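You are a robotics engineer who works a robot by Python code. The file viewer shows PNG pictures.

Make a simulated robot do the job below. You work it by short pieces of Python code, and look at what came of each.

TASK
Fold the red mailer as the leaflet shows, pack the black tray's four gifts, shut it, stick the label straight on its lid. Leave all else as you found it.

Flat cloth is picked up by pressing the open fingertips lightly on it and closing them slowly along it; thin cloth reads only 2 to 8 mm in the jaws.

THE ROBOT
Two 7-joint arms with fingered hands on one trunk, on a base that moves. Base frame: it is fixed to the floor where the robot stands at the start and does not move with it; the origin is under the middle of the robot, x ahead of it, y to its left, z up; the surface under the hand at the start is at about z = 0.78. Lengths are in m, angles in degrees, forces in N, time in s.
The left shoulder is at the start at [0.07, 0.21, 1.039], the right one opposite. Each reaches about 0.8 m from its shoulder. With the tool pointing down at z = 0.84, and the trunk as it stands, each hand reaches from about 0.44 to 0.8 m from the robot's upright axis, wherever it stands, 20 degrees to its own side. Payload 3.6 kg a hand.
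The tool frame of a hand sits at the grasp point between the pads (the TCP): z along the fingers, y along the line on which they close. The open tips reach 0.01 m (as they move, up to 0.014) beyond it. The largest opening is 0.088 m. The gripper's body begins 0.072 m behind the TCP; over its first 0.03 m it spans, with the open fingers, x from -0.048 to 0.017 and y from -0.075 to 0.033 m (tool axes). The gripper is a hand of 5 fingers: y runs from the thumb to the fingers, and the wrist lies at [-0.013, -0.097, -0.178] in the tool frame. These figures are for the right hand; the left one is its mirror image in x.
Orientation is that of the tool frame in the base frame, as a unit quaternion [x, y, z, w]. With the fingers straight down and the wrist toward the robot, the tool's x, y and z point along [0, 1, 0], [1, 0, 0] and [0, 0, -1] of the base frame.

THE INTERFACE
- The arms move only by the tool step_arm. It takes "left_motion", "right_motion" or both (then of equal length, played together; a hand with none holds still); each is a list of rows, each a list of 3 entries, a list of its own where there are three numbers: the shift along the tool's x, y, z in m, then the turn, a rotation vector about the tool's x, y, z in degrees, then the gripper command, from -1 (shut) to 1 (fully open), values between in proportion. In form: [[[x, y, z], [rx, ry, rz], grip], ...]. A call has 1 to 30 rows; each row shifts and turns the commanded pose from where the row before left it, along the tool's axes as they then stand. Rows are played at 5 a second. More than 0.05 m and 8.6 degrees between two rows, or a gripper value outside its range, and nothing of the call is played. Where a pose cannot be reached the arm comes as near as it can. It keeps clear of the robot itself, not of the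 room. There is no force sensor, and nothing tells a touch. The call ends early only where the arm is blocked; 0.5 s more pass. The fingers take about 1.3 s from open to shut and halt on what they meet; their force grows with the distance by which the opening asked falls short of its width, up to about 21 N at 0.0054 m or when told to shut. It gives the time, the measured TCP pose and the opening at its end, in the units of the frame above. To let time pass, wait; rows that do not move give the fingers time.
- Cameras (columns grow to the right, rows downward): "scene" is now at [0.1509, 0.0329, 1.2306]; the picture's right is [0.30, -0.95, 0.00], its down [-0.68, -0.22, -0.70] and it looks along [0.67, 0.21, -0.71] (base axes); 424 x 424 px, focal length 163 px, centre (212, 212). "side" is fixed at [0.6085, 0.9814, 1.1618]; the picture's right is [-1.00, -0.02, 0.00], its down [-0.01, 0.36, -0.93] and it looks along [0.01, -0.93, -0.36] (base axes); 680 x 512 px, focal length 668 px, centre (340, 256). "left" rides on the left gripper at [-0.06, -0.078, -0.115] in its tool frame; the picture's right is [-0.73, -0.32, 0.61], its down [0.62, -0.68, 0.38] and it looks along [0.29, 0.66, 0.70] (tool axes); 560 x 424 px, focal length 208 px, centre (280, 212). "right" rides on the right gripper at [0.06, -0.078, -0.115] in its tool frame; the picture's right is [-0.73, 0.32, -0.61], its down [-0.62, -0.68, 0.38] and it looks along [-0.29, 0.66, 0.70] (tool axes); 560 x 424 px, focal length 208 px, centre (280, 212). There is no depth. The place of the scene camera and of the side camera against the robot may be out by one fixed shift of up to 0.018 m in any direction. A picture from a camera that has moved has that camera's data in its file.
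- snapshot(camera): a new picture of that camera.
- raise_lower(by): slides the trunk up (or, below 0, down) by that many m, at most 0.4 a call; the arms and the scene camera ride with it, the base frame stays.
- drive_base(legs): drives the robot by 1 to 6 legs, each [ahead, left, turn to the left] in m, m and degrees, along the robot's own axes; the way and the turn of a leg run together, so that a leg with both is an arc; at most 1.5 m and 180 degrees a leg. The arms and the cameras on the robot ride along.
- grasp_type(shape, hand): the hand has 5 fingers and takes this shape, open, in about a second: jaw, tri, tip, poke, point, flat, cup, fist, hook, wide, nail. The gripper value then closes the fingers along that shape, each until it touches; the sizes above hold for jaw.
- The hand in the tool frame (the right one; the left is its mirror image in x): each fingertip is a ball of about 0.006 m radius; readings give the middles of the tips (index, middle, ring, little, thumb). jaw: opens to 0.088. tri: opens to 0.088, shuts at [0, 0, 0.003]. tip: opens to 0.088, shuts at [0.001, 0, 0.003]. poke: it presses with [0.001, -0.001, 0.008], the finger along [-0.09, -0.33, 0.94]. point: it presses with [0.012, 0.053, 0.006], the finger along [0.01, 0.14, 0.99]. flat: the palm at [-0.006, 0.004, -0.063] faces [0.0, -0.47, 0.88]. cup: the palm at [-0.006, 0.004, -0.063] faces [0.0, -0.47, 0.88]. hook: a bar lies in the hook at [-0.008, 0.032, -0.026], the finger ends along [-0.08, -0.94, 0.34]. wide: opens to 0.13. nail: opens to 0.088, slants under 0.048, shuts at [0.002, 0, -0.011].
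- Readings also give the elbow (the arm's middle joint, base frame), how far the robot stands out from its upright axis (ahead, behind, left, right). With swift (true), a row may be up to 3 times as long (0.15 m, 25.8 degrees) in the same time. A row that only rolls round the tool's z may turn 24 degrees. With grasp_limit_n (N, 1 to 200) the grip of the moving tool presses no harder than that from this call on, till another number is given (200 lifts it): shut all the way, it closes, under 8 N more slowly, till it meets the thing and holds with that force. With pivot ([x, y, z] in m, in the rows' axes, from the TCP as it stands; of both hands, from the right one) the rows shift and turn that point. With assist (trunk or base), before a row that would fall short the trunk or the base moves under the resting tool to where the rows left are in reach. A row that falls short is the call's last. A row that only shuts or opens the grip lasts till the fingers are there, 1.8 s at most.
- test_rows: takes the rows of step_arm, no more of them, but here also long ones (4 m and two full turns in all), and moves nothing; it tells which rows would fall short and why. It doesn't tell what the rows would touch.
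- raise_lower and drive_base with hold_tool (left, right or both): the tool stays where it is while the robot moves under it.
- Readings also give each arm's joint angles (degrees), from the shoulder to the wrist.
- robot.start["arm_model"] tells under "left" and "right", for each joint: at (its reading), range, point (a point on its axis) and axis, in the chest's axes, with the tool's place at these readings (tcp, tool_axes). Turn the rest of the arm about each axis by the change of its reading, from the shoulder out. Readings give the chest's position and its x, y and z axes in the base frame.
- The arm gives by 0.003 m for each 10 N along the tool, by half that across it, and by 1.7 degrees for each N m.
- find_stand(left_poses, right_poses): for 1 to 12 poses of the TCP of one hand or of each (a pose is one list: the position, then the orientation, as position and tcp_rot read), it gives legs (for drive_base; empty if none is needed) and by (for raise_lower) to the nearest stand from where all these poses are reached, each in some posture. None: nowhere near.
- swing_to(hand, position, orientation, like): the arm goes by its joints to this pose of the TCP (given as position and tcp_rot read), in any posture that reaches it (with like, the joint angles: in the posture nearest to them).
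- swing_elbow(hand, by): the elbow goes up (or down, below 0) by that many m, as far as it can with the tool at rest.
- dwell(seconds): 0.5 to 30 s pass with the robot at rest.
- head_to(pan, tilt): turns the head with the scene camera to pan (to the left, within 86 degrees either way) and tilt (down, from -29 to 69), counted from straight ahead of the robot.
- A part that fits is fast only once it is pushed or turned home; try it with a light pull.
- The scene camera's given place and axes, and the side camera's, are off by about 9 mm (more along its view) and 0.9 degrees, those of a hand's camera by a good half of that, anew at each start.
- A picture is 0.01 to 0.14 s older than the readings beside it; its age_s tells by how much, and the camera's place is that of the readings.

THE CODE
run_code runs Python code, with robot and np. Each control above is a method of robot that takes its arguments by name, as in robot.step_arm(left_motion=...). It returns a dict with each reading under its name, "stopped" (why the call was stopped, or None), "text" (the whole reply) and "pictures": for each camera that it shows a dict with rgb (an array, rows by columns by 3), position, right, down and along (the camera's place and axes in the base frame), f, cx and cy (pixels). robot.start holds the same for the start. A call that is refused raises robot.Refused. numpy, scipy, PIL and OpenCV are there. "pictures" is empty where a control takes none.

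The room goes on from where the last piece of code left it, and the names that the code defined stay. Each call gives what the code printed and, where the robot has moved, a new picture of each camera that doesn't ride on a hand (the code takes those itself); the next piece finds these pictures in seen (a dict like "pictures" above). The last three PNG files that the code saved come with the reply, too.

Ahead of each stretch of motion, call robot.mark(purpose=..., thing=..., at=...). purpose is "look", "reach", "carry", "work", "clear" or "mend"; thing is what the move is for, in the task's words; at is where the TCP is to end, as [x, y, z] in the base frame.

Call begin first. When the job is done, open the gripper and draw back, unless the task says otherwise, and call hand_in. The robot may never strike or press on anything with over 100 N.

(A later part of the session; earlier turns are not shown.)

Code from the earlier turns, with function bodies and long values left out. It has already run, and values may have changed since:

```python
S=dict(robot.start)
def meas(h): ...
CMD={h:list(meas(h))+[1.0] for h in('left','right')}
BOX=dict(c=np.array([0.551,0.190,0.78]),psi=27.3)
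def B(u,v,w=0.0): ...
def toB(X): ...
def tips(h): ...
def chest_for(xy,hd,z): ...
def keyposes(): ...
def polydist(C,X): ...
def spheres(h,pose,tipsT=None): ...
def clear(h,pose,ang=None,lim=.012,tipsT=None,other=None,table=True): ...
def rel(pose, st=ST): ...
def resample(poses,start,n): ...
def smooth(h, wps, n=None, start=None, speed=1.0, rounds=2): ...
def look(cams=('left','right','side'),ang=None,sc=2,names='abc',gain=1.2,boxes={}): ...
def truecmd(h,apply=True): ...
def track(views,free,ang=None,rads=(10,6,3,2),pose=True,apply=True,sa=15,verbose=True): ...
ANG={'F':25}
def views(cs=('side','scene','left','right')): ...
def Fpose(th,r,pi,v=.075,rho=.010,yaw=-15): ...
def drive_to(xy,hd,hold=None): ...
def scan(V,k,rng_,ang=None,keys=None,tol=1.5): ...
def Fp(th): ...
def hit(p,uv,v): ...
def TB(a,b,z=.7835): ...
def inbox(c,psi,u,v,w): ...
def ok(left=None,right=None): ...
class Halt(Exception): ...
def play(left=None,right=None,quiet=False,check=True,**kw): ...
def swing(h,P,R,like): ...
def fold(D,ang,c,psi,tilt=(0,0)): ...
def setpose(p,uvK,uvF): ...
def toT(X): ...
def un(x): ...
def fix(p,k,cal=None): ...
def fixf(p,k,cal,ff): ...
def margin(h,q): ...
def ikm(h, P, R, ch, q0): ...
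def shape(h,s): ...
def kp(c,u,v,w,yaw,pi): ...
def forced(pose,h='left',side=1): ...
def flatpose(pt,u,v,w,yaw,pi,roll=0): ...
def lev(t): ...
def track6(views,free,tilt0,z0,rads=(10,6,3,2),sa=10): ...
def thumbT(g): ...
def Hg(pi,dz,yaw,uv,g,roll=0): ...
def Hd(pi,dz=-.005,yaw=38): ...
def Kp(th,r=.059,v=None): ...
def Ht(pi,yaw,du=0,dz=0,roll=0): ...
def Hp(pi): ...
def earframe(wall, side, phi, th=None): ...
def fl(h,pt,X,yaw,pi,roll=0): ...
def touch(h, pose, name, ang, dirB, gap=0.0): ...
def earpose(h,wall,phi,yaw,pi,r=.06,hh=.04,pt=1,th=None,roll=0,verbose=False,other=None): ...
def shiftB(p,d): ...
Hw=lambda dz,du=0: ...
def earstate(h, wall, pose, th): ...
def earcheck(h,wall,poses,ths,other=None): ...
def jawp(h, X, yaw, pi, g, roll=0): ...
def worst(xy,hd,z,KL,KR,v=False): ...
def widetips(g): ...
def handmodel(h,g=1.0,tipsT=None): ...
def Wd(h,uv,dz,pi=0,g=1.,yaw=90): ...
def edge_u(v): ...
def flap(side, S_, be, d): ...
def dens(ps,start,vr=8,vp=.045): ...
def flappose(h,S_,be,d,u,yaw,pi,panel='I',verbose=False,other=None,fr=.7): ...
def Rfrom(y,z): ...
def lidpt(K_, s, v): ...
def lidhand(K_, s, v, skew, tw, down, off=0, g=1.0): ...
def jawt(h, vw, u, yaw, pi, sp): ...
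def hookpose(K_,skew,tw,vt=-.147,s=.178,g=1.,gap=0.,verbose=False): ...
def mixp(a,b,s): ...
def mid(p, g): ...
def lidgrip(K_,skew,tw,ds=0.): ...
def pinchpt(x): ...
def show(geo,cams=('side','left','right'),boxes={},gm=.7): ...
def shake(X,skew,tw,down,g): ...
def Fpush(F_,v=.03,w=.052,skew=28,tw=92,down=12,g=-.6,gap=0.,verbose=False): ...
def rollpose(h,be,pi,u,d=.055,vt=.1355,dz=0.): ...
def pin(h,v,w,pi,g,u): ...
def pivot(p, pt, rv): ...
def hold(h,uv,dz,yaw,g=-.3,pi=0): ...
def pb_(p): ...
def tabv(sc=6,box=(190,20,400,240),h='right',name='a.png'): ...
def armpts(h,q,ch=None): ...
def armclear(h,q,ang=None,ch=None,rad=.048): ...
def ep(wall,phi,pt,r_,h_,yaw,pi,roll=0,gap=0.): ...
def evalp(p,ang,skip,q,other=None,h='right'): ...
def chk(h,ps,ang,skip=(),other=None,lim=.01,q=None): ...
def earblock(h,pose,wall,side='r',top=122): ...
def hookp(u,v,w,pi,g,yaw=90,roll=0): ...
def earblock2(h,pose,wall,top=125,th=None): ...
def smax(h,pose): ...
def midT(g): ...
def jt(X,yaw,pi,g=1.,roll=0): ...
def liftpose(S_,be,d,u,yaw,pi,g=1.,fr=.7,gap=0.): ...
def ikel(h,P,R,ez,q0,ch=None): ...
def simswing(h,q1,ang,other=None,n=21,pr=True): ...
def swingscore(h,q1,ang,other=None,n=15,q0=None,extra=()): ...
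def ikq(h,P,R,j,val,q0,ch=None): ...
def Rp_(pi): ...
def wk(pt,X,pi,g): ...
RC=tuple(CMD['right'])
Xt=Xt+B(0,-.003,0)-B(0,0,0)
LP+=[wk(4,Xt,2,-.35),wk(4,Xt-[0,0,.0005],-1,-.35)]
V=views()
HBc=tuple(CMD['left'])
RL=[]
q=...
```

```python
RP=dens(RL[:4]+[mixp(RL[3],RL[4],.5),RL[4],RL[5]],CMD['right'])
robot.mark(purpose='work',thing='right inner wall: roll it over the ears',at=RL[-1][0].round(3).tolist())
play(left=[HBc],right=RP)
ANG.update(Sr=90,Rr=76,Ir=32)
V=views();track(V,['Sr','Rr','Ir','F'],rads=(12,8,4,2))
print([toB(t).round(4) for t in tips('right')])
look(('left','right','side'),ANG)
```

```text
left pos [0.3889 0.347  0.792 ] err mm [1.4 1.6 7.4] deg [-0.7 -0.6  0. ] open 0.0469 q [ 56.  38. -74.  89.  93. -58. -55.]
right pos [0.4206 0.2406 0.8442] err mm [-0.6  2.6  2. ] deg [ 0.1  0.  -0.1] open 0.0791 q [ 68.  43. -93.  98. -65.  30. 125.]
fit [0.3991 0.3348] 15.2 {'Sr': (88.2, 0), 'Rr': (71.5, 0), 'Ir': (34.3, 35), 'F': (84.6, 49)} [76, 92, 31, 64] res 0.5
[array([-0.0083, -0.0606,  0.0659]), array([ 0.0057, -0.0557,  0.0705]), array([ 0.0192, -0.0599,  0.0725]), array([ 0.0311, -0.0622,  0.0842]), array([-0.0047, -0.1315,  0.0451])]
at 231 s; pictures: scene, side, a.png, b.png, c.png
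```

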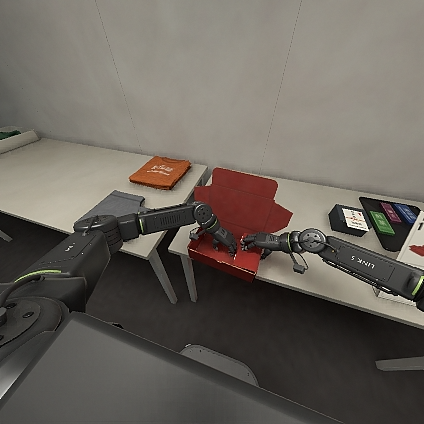

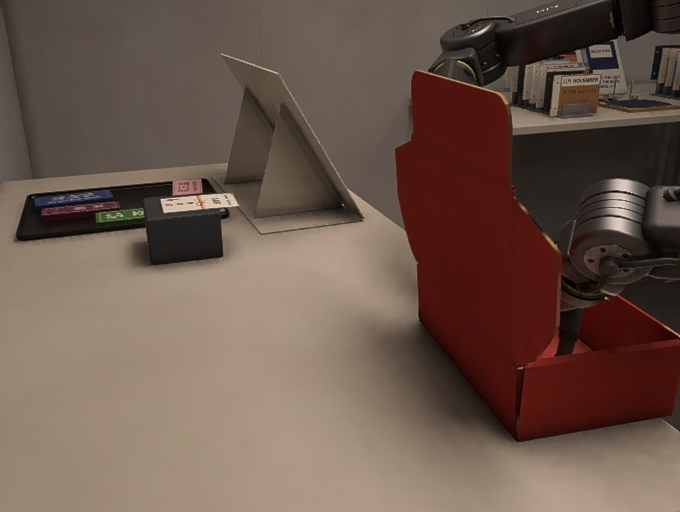

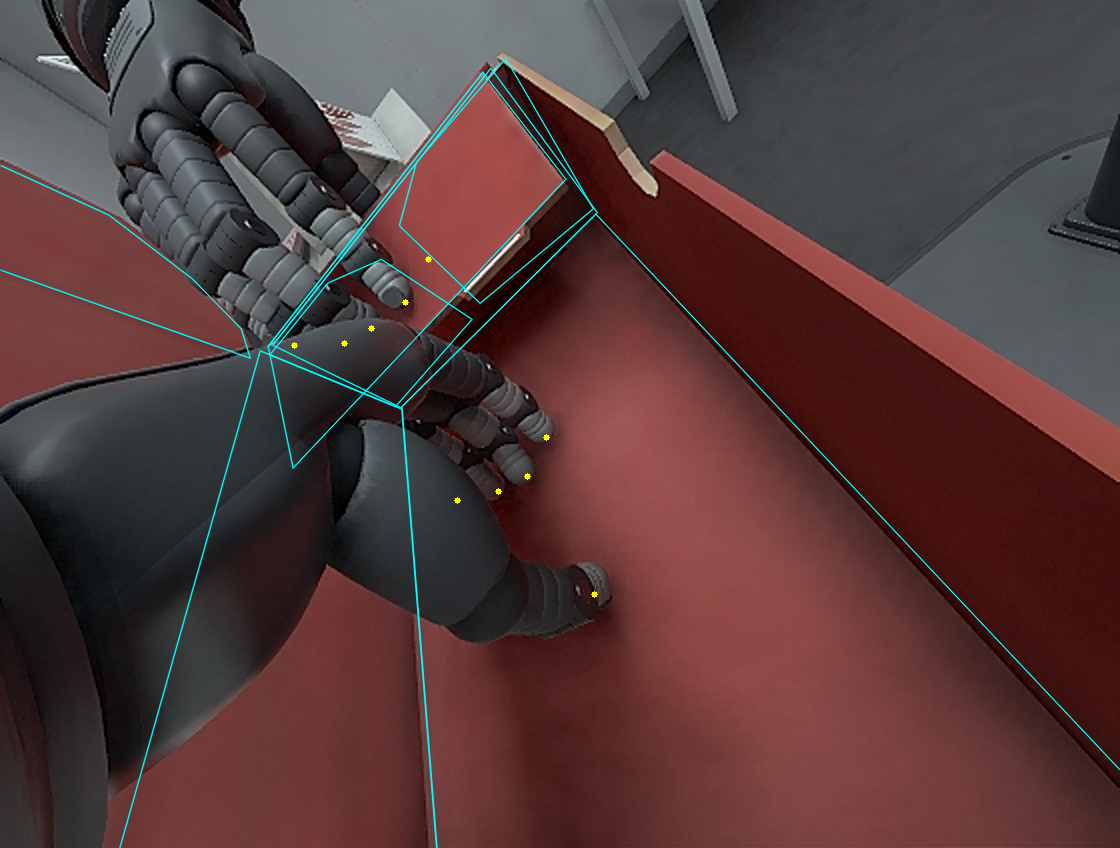

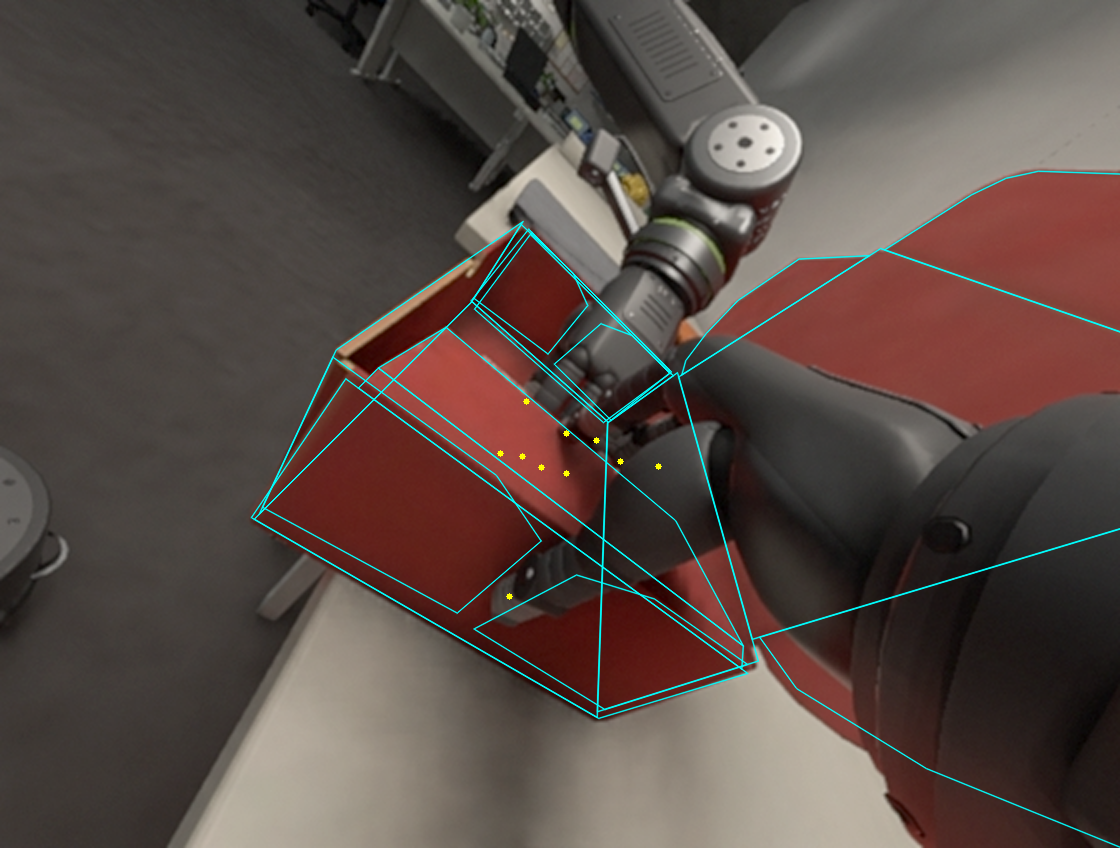

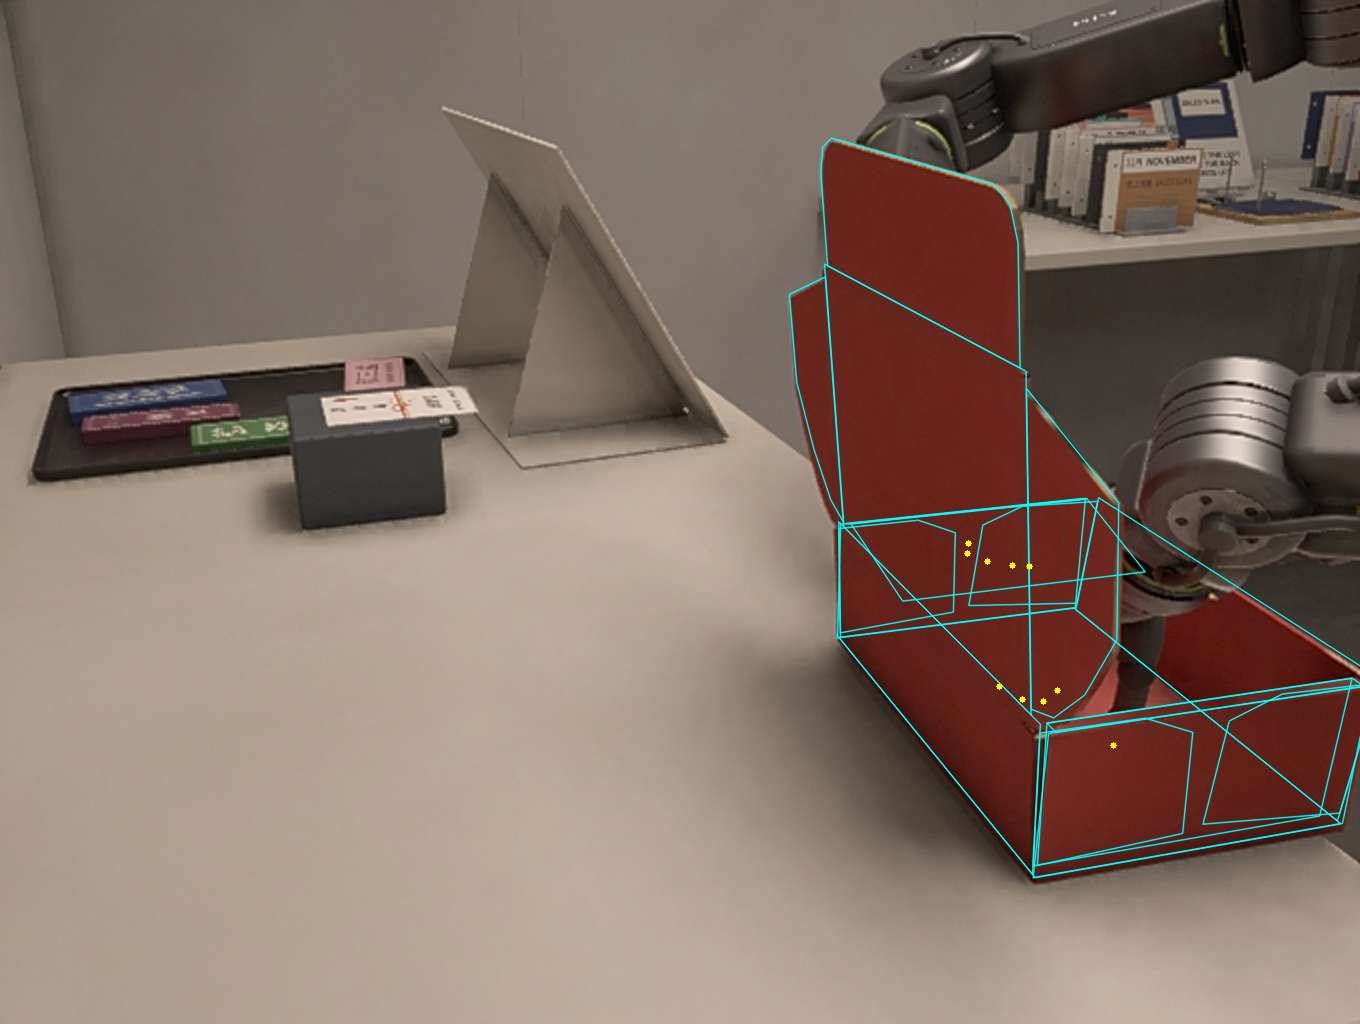

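```python
RP=[rollpose('right',b,pi,-.004) for b,pi in((117,15.5),(126,13),(135,10),(144,7),(153,4),(161,2),(161,2))]
play(left=[HBc],right=RP)
ANG.update(Sr=90,Rr=92,Ir=68)
V=views();track(V,['Sr','Ir','F'],rads=(12,8,4,2))
print([toB(t).round(4) for t in tips('right')])
look(('left','right','side'),ANG,boxes={'left':(120,10,360,250)})
```

```text
left pos [0.3888 0.3467 0.7921] err mm [1.3 1.3 7.5] deg [-0.5 -0.8  0.1] open 0.0404 q [ 56.  39. -74.  90.  93. -58. -55.]
right pos [0.4248 0.2275 0.8133] err mm [-0.1  3.   1.6] deg [0.1 0.1 0.2] open 0.0791 q [  80.   37. -108.   97.  -78.   33.  143.]
fit [0.3967 0.3342] 14.9 {'Sr': (88.2, 0), 'Ir': (68.9, 3), 'F': (87.1, 53)} [77, 78, 23, 42] res 0.43
[array([-0.0048, -0.073 ,  0.0251]), array([ 0.0087, -0.0683,  0.0279]), array([ 0.0223, -0.0715,  0.031 ]), array([ 0.0343, -0.0703,  0.0428]), array([ 0.0002, -0.1474,  0.0232])]
at 236 s; pictures: scene, side, a.png, b.png, c.png
```

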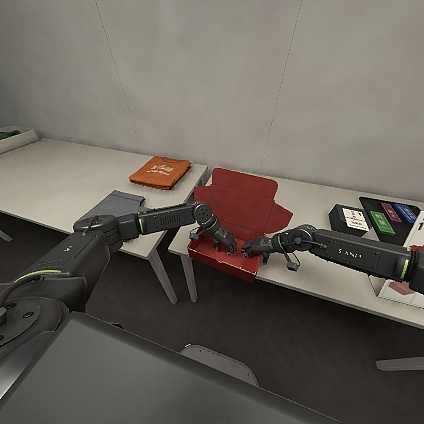

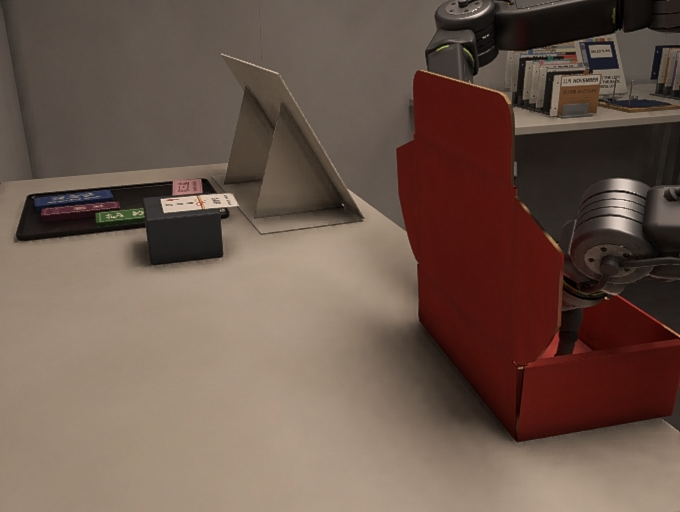

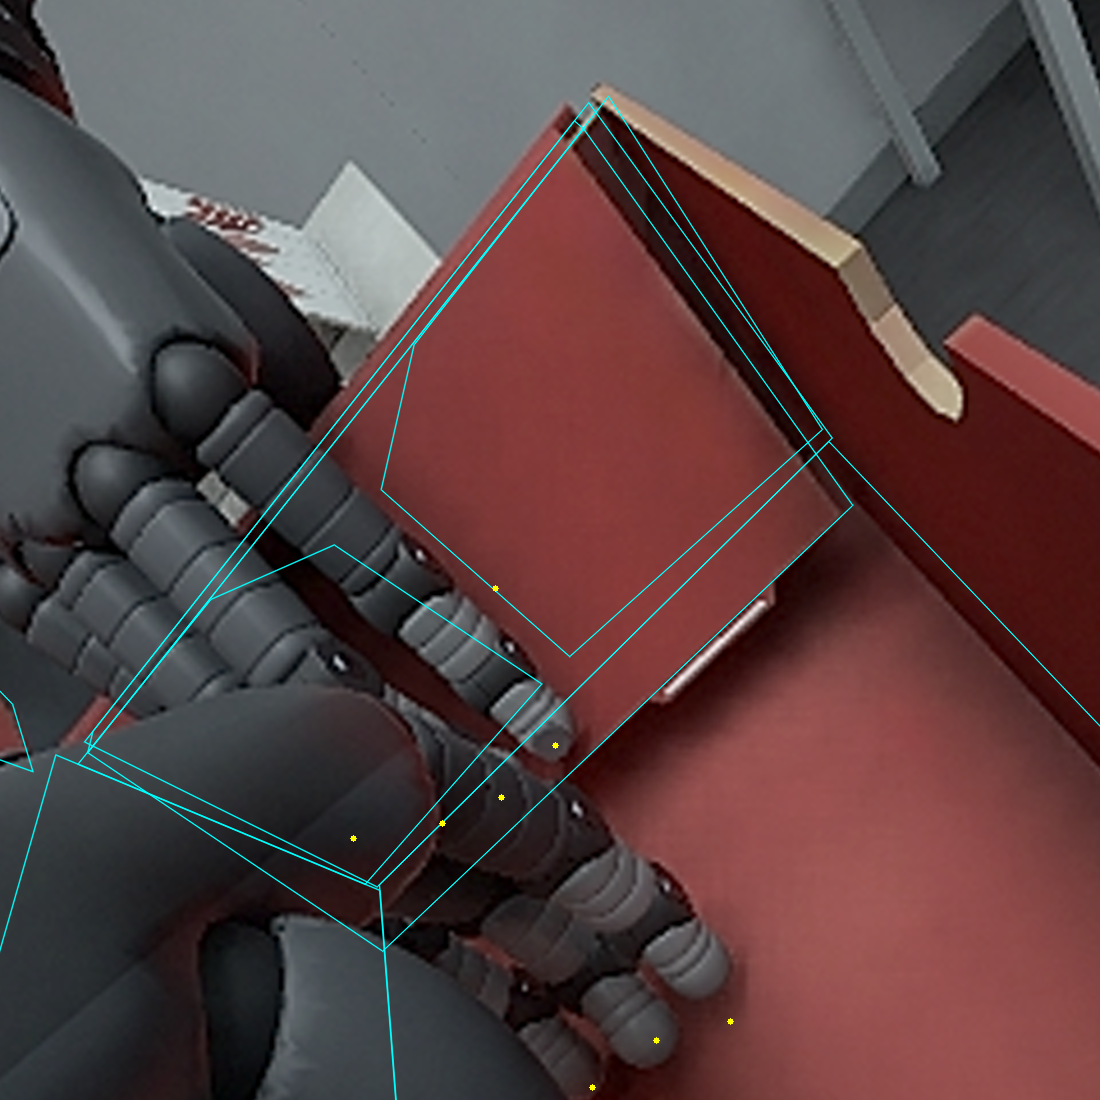

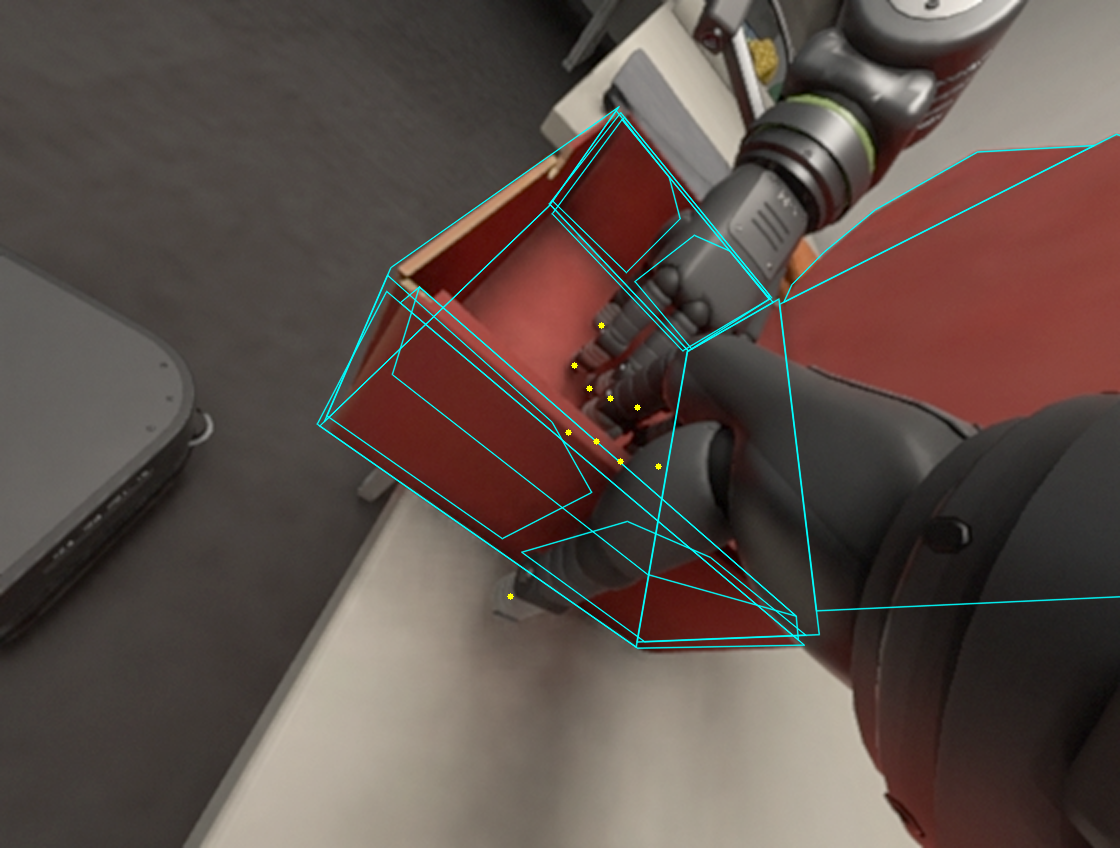

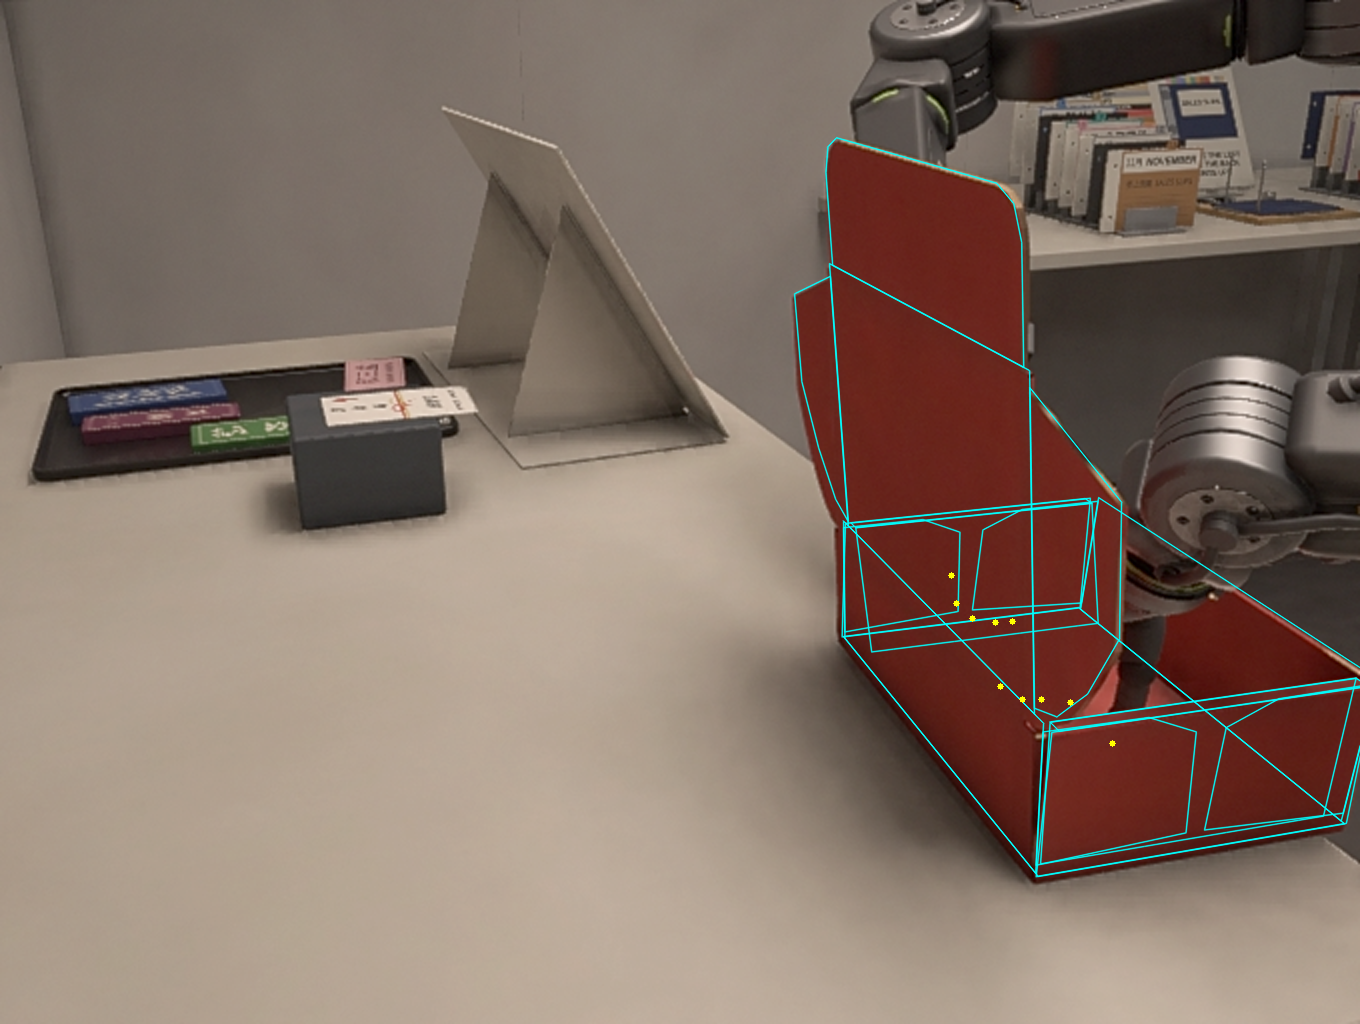

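```python
BOX['c'][:2]=(.3991,.3348);BOX['psi']=15.0;ANG.update(F=84.6)
p=rollpose('right',161,2,-.004)
play(left=[HBc]*3,right=[p,p,p],grasp_limit_n=200)
print(S['right_fingertips']);print([toB(t).round(4) for t in tips('right')])
```

```text
left pos [0.3878 0.3467 0.7929] err mm [0.3 1.3 8.3] deg [-0.9 -0.8  0. ] open 0.0419 q [ 55.  39. -74.  90.  93. -58. -55.]
right pos [0.4249 0.2271 0.8131] err mm [0.4 2.7 1.4] deg [0.1 0.1 0.4] open 0.0791 q [  80.   37. -108.   97.  -78.   33.  143.]
[[0.0043, 0.0367, 0.0053], [-0.0093, 0.0419, 0.0034], [-0.0228, 0.0387, 0.0002], [-0.0348, 0.0402, -0.0116], [-0.0001, -0.0373, 0.0052]]
[array([-0.0075, -0.0739,  0.0256]), array([ 0.006 , -0.0686,  0.0277]), array([ 0.0196, -0.0719,  0.0308]), array([ 0.0316, -0.0707,  0.0426]), array([-0.0026, -0.1478,  0.023 ])]
at 239 s; pictures: scene, side
```

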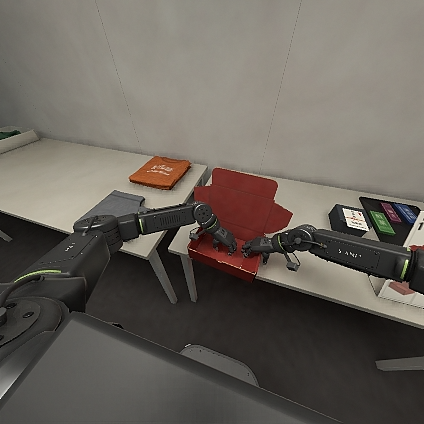

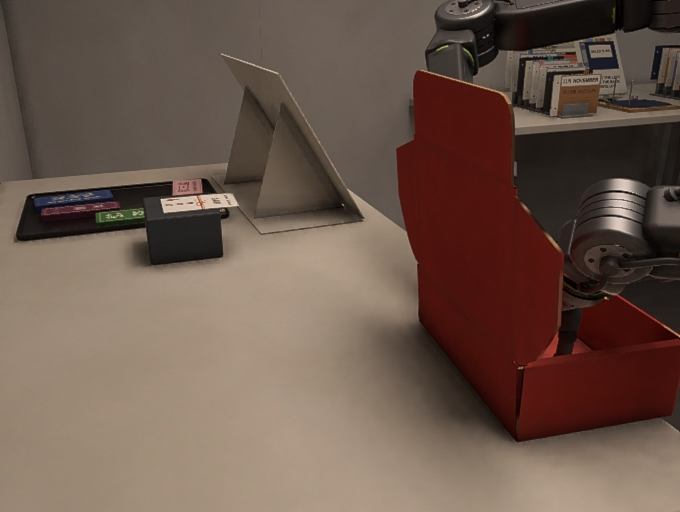

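```python
robot.mark(purpose='mend',thing='right inner wall (free the stalled fingers)',at=p[0].round(3).tolist())
po=(p[0],p[1],.9)
play(left=[HBc]*2,right=[po,po],quiet=True)
print(S['right_opening'],S['right_fingertips'])
play(left=[HBc]*4,right=[(p[0],p[1],g) for g in(.55,.2,-.1,p[2])])
print(S['right_fingertips']);print([toB(t).round(4) for t in tips('right')])
```

```text
0.0815 [[0.0056, 0.0482, 0.0025], [-0.0103, 0.0481, 0.0029], [-0.0235, 0.048, -0.0002], [-0.0365, 0.0454, -0.015], [0.0, -0.0482, 0.0024]]
left pos [0.3878 0.3463 0.7927] err mm [0.3 0.9 8.1] deg [-0.8 -0.7  0. ] open 0.0428 q [ 56.  38. -74.  90.  93. -58. -55.]
right pos [0.4249 0.2244 0.8119] err mm [0.4 0.  0.2] deg [0.1 0.1 0.4] open 0.0761 q [  80.   37. -108.   97.  -78.   33.  143.]
[[0.0051, 0.0424, 0.0041], [-0.0083, 0.0443, 0.0031], [-0.0234, 0.0401, 0.0002], [-0.0364, 0.0389, -0.0128], [0.0005, -0.0351, 0.0036]]
[array([-0.0091, -0.0708,  0.0259]), array([ 0.0043, -0.0689,  0.0269]), array([ 0.0195, -0.0731,  0.0296]), array([ 0.0325, -0.0747,  0.0426]), array([-0.0039, -0.1483,  0.0235])]
at 262 s; pictures: scene, side
```

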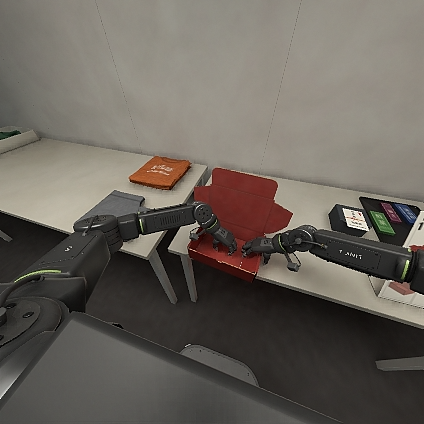

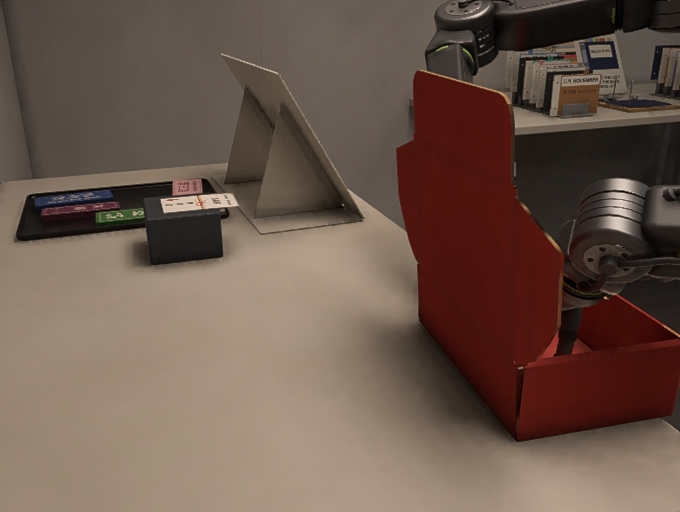

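```python
V=views()
for s0,r0,i0 in((78,92,70),(70,95,75),(84,90,60)):
    track(V,['Sr','Rr','Ir'],ang=dict(ANG,Sr=s0,Rr=r0,Ir=i0),rads=(8,5,3,2),pose=False,apply=False)
x=track(V,['Sr','Rr','Ir'],ang=dict(ANG,Sr=78,Rr=92,Ir=70),rads=(8,5,3,2),pose=False)
print(clear('right',(meas('right')[0],meas('right')[1],.7),ANG,lim=.008,tipsT=np.array(S['right_fingertips'])))
look(('left','right','side'),ANG,boxes={'left':(120,10,360,250),'right':(140,100,420,350)})
```

```text
fit [0.3991 0.3348] 15.0 {'Sr': (77.2, 0), 'Rr': (70.0, 0), 'Ir': (56.1, 21)} [66, 86, 27, 48] res 0.9
fit [0.3991 0.3348] 15.0 {'Sr': (87.2, 0), 'Rr': (74.4, 0), 'Ir': (69.6, 14)} [66, 82, 27, 45] res 0.95
fit [0.3991 0.3348] 15.0 {'Sr': (86.3, 0), 'Rr': (67.6, 0), 'Ir': (66.5, 29)} [66, 85, 26, 58] res 0.88
fit [0.3991 0.3348] 15.0 {'Sr': (77.2, 0), 'Rr': (70.0, 0), 'Ir': (56.1, 21)} [66, 86, 27, 48] res 0.9
['Sr~th -9', 'Rr~th -8', 'Ir~i -8']
at 267 s; pictures: a.png, b.png, c.png
```

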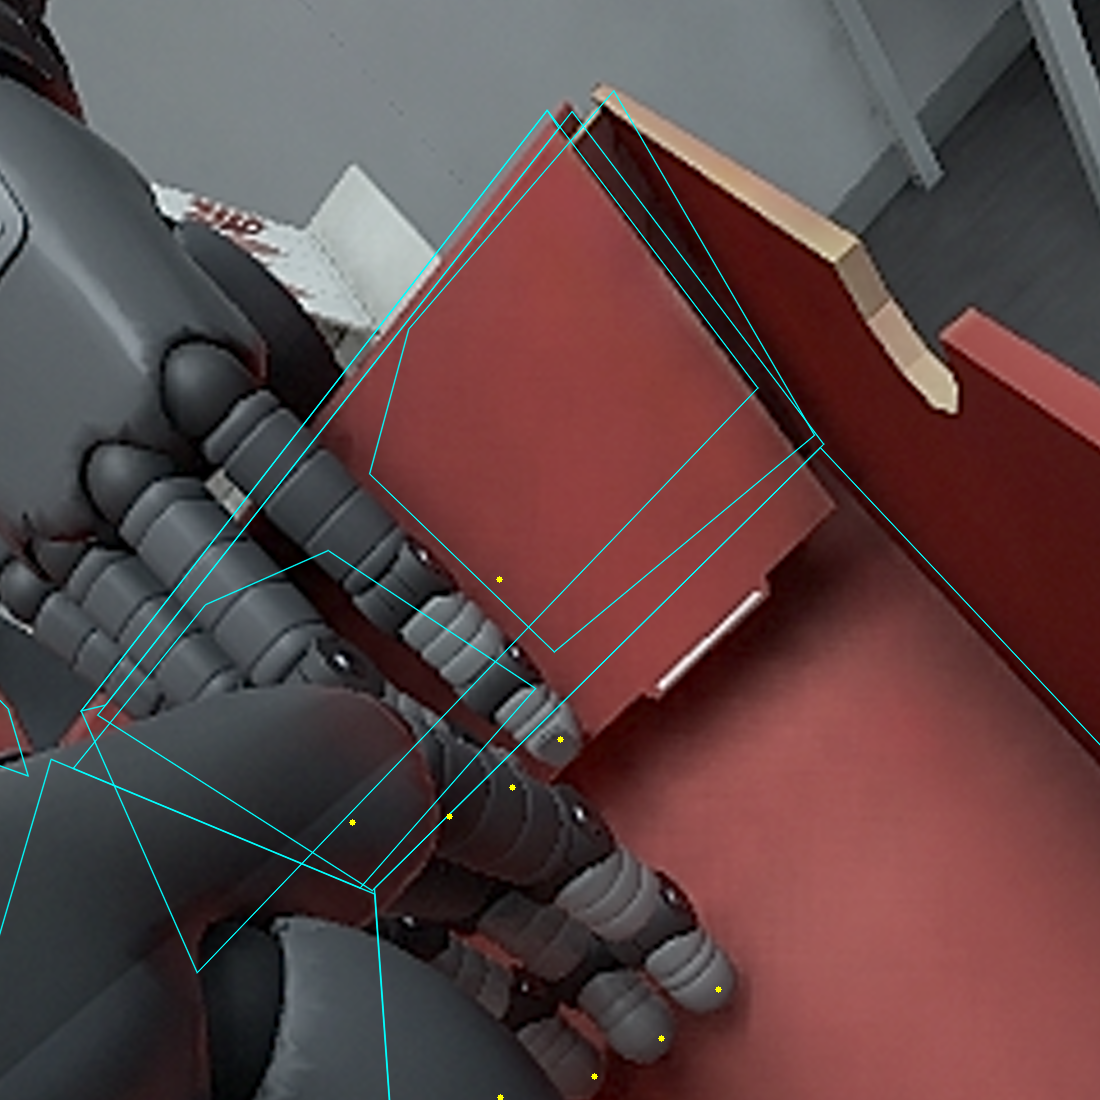

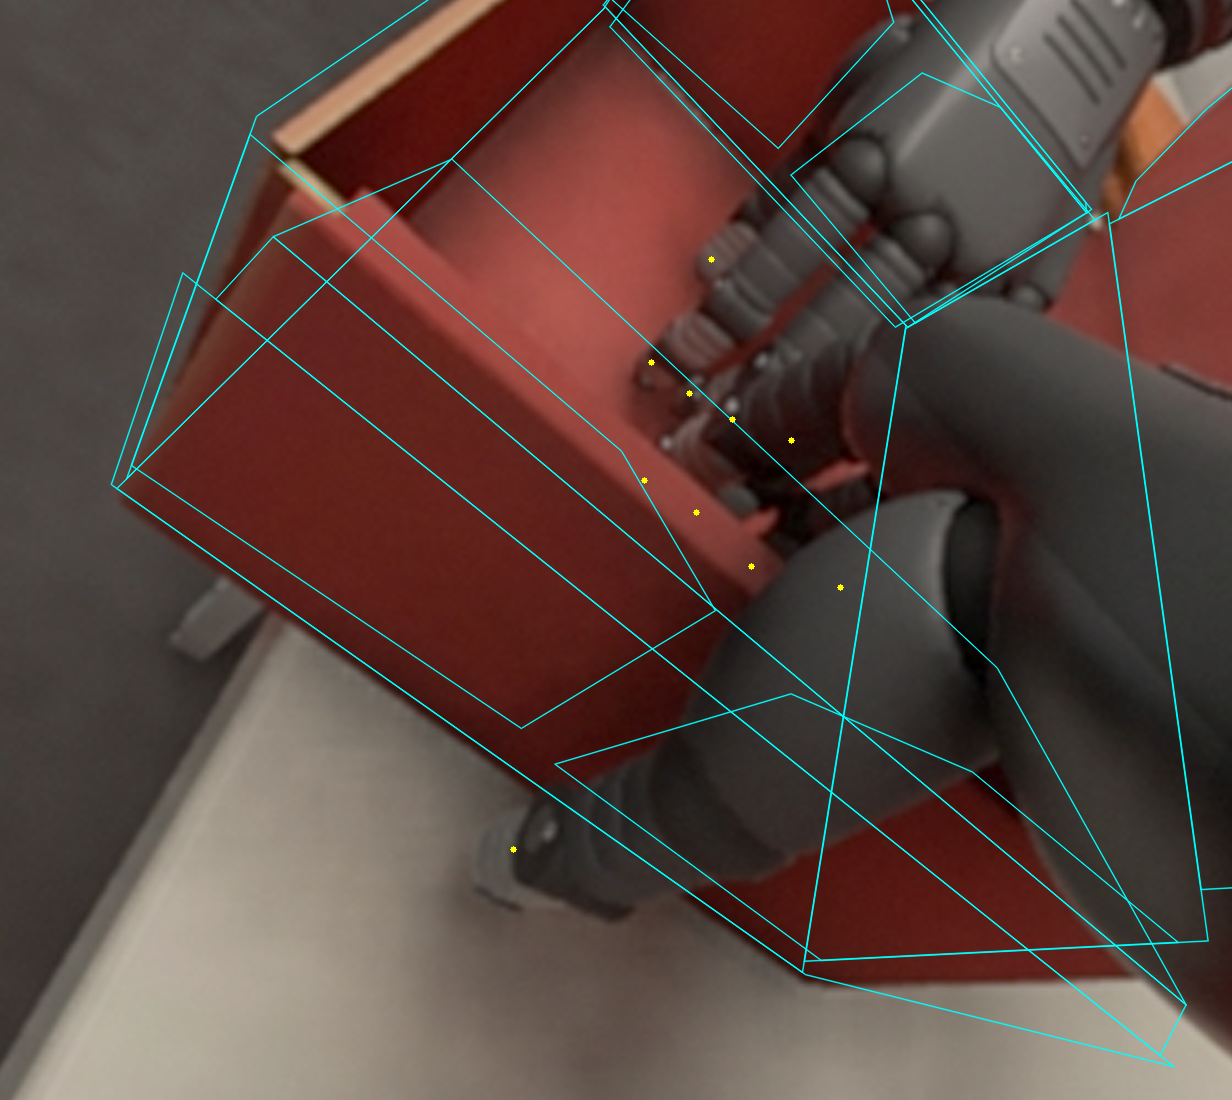

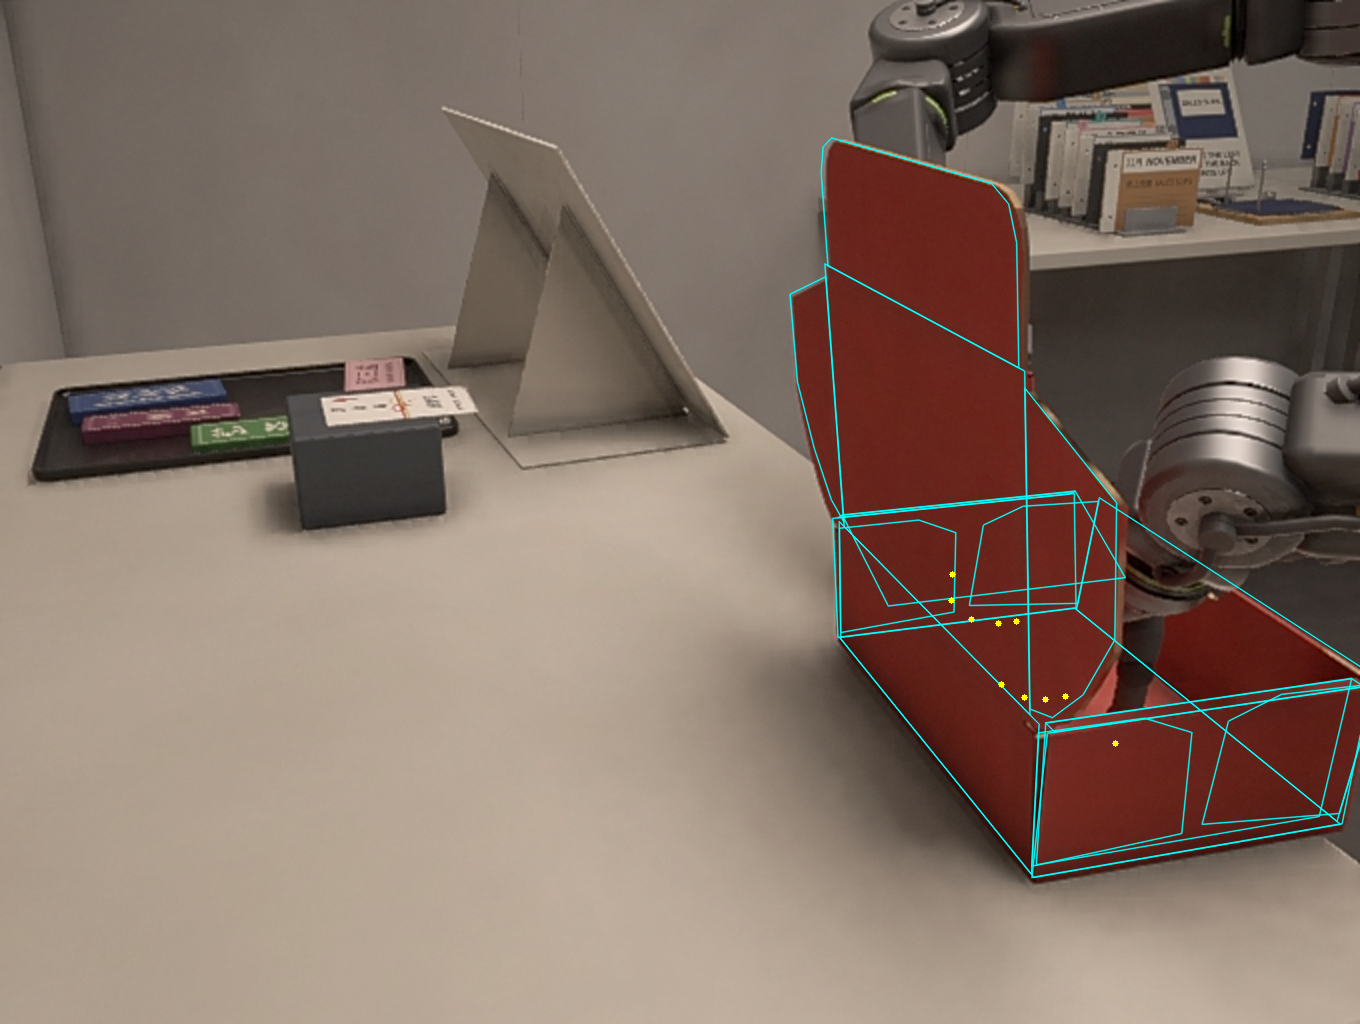

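```python
ANG.update(Sr=89,Rr=90,Ir=60)
R0_=tuple(CMD['right'])
robot.mark(purpose='work',thing='right inner wall: press it out against the ears',at=shiftB(R0_,(0,-.016,0))[0].round(3).tolist())
RP=[shiftB(R0_,(0,-.004*k,-.0005*k)) for k in(1,2,3,4)]
play(left=[HBc],right=RP)
print(S['right_fingertips']);print([toB(t).round(4) for t in tips('right')])
p=tabv(4.5,(120,10,360,250),'left')
```

```text
left pos [0.3879 0.3463 0.7929] err mm [0.4 0.9 8.3] deg [-0.5 -0.5  0. ] open 0.0422 q [ 56.  38. -74.  90.  93. -58. -55.]
right pos [0.4295 0.209  0.8095] err mm [ 0.8  0.1 -0.2] deg [0.1 0.1 0.4] open 0.0761 q [  79.   40. -107.   98.  -77.   33.  140.]
[[0.0051, 0.0424, 0.0041], [-0.0083, 0.0443, 0.0031], [-0.0233, 0.0409, -0.0002], [-0.0364, 0.0389, -0.0128], [0.0005, -0.0351, 0.0036]]
[array([-0.0086, -0.0869,  0.0235]), array([ 0.0048, -0.0849,  0.0245]), array([ 0.0198, -0.0884,  0.0277]), array([ 0.033 , -0.0907,  0.0402]), array([-0.0035, -0.1643,  0.0211])]
at 269 s; pictures: scene, side, a.png
```

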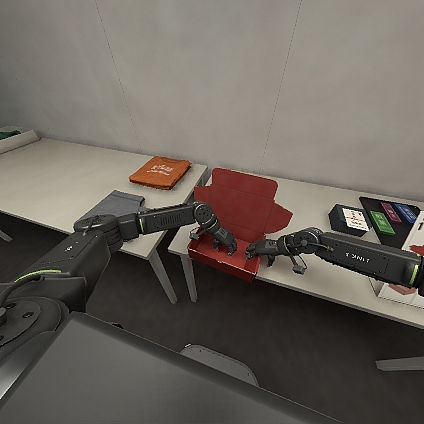

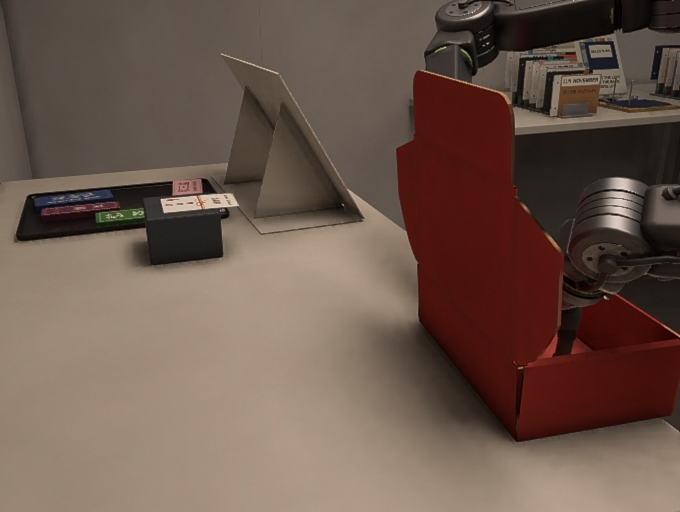

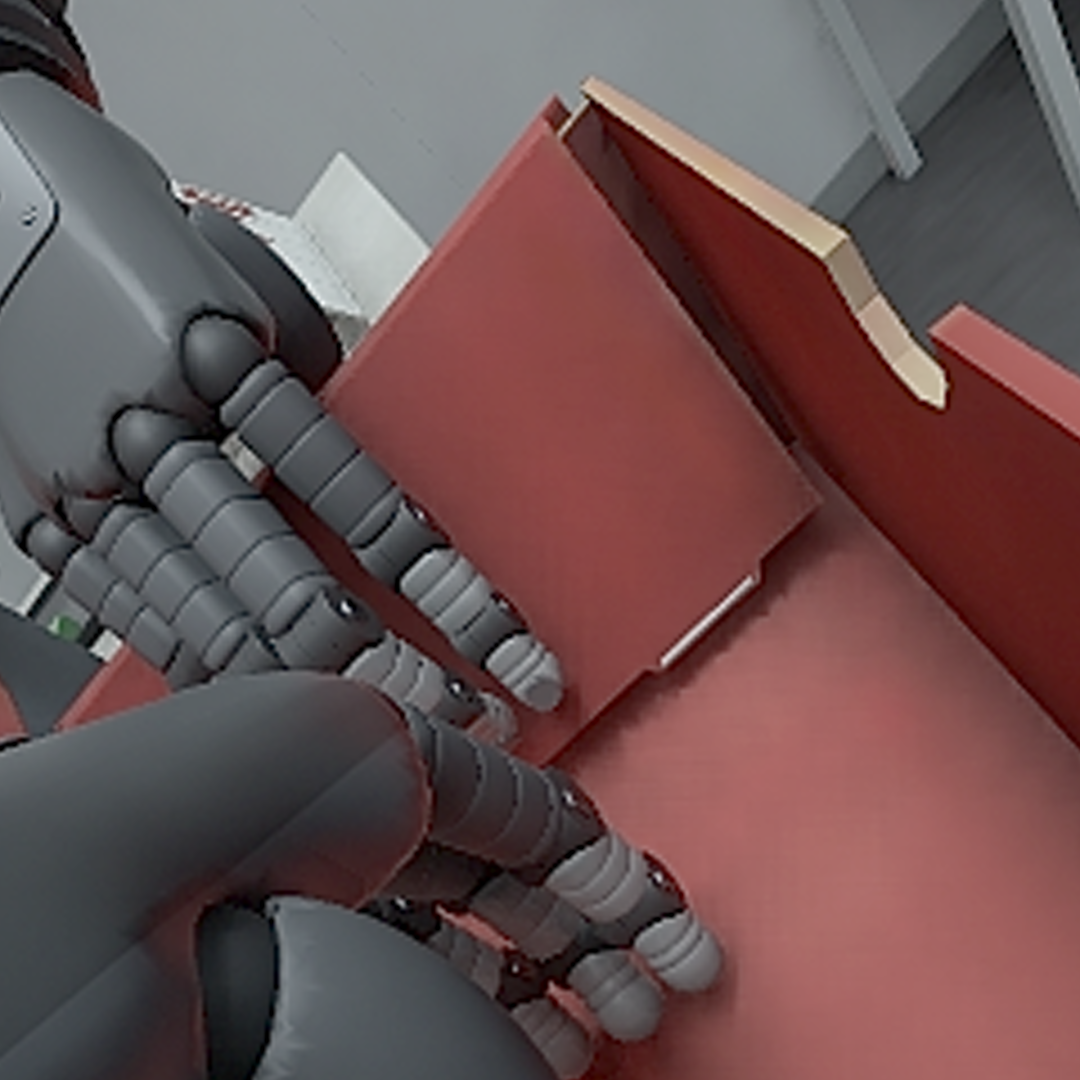

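```python
R0_=tuple(CMD['right']);TT=np.array(S['right_fingertips'])
def rp(dv,dw,dpi): return shiftB(pivot(R0_,TT[0],(dpi,0,0)),(0,dv,dw))
RP=[rp(-.005,-.001,-2.5),rp(-.010,0,-5),rp(-.015,.002,-7.5),rp(-.020,.0045,-9),rp(-.024,.006,-10)]
for p in RP:
    T_=np.array([toB(p[0]+p[1]@t) for t in TT]);print(T_[[0,1,2,4]].round(4).tolist(),clear('right',p,dict(ANG,Sr=88,Rr=90,Ir=92),lim=.006,tipsT=TT,other=HBc))
print(ok([HBc],RP))
```

```text
[[-0.0091, -0.0917, 0.0225], [0.0043, -0.0898, 0.0235], [0.0193, -0.0932, 0.0268], [-0.0045, -0.1692, 0.0237]] ['Rr~l 4', 'Ir~l 4', 'OTHER m~m 32']
[[-0.0091, -0.0967, 0.0235], [0.0043, -0.0948, 0.0244], [0.0193, -0.098, 0.0279], [-0.0045, -0.1741, 0.0281]] ['Rr~l 3', 'Ir~l 3', 'OTHER m~m 37']
[[-0.0091, -0.1017, 0.0255], [0.0043, -0.0997, 0.0263], [0.0193, -0.1028, 0.03], [-0.0045, -0.1788, 0.0335]] ['Rr~l 2', 'Ir~l 2']
[[-0.0091, -0.1067, 0.028], [0.0043, -0.1047, 0.0288], [0.0193, -0.1077, 0.0325], [-0.0045, -0.1836, 0.038]] ['Rr~l 1', 'Ir~l 1']
[[-0.0091, -0.1107, 0.0295], [0.0043, -0.1087, 0.0303], [0.0193, -0.1116, 0.034], [-0.0045, -0.1874, 0.0408]] ['eKr~l 4', 'Rr~l -1', 'Ir~l -2']
OK
at 271 s; pictures: scene, side
```

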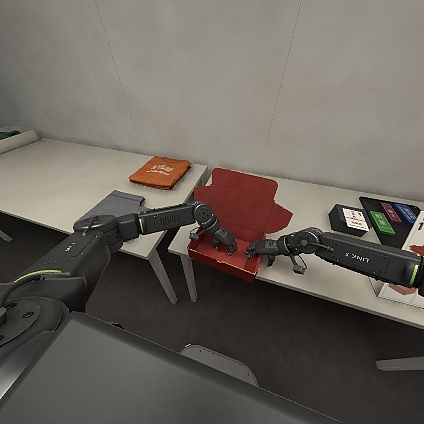

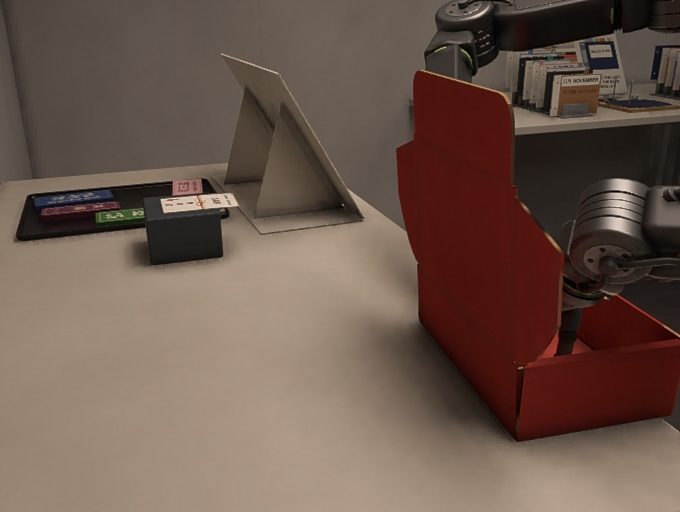

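```python
RP=[rp(-.005,-.001,-3),rp(-.010,0,-6),rp(-.015,.002,-9),rp(-.020,.005,-11)]
play(left=[HBc],right=RP)
print(S['right_fingertips']);print([toB(t).round(4) for t in tips('right')])
p=tabv(4.5,(120,10,360,250),'left')
```

```text
left pos [0.3878 0.3468 0.7931] err mm [0.3 1.4 8.5] deg [-0.6 -0.6  0. ] open 0.0411 q [ 56.  38. -74.  90.  93. -58. -55.]
right pos [0.4344 0.194  0.8218] err mm [ 0.9  3.1 -0.9] deg [-0.   0.   0.2] open 0.0765 q [  87.   37. -112.  100.  -84.   41.  153.]
[[0.0049, 0.0463, 0.0028], [-0.0096, 0.0467, 0.0039], [-0.023, 0.0448, 0.001], [-0.0364, 0.0389, -0.0128], [0.0, -0.0326, 0.0046]]
[array([-0.0074, -0.0999,  0.0283]), array([ 0.0071, -0.0996,  0.0271]), array([ 0.0205, -0.101 ,  0.0303]), array([ 0.0339, -0.1046,  0.0448]), array([-0.0022, -0.1781,  0.0389])]
at 274 s; pictures: scene, side, a.png
```

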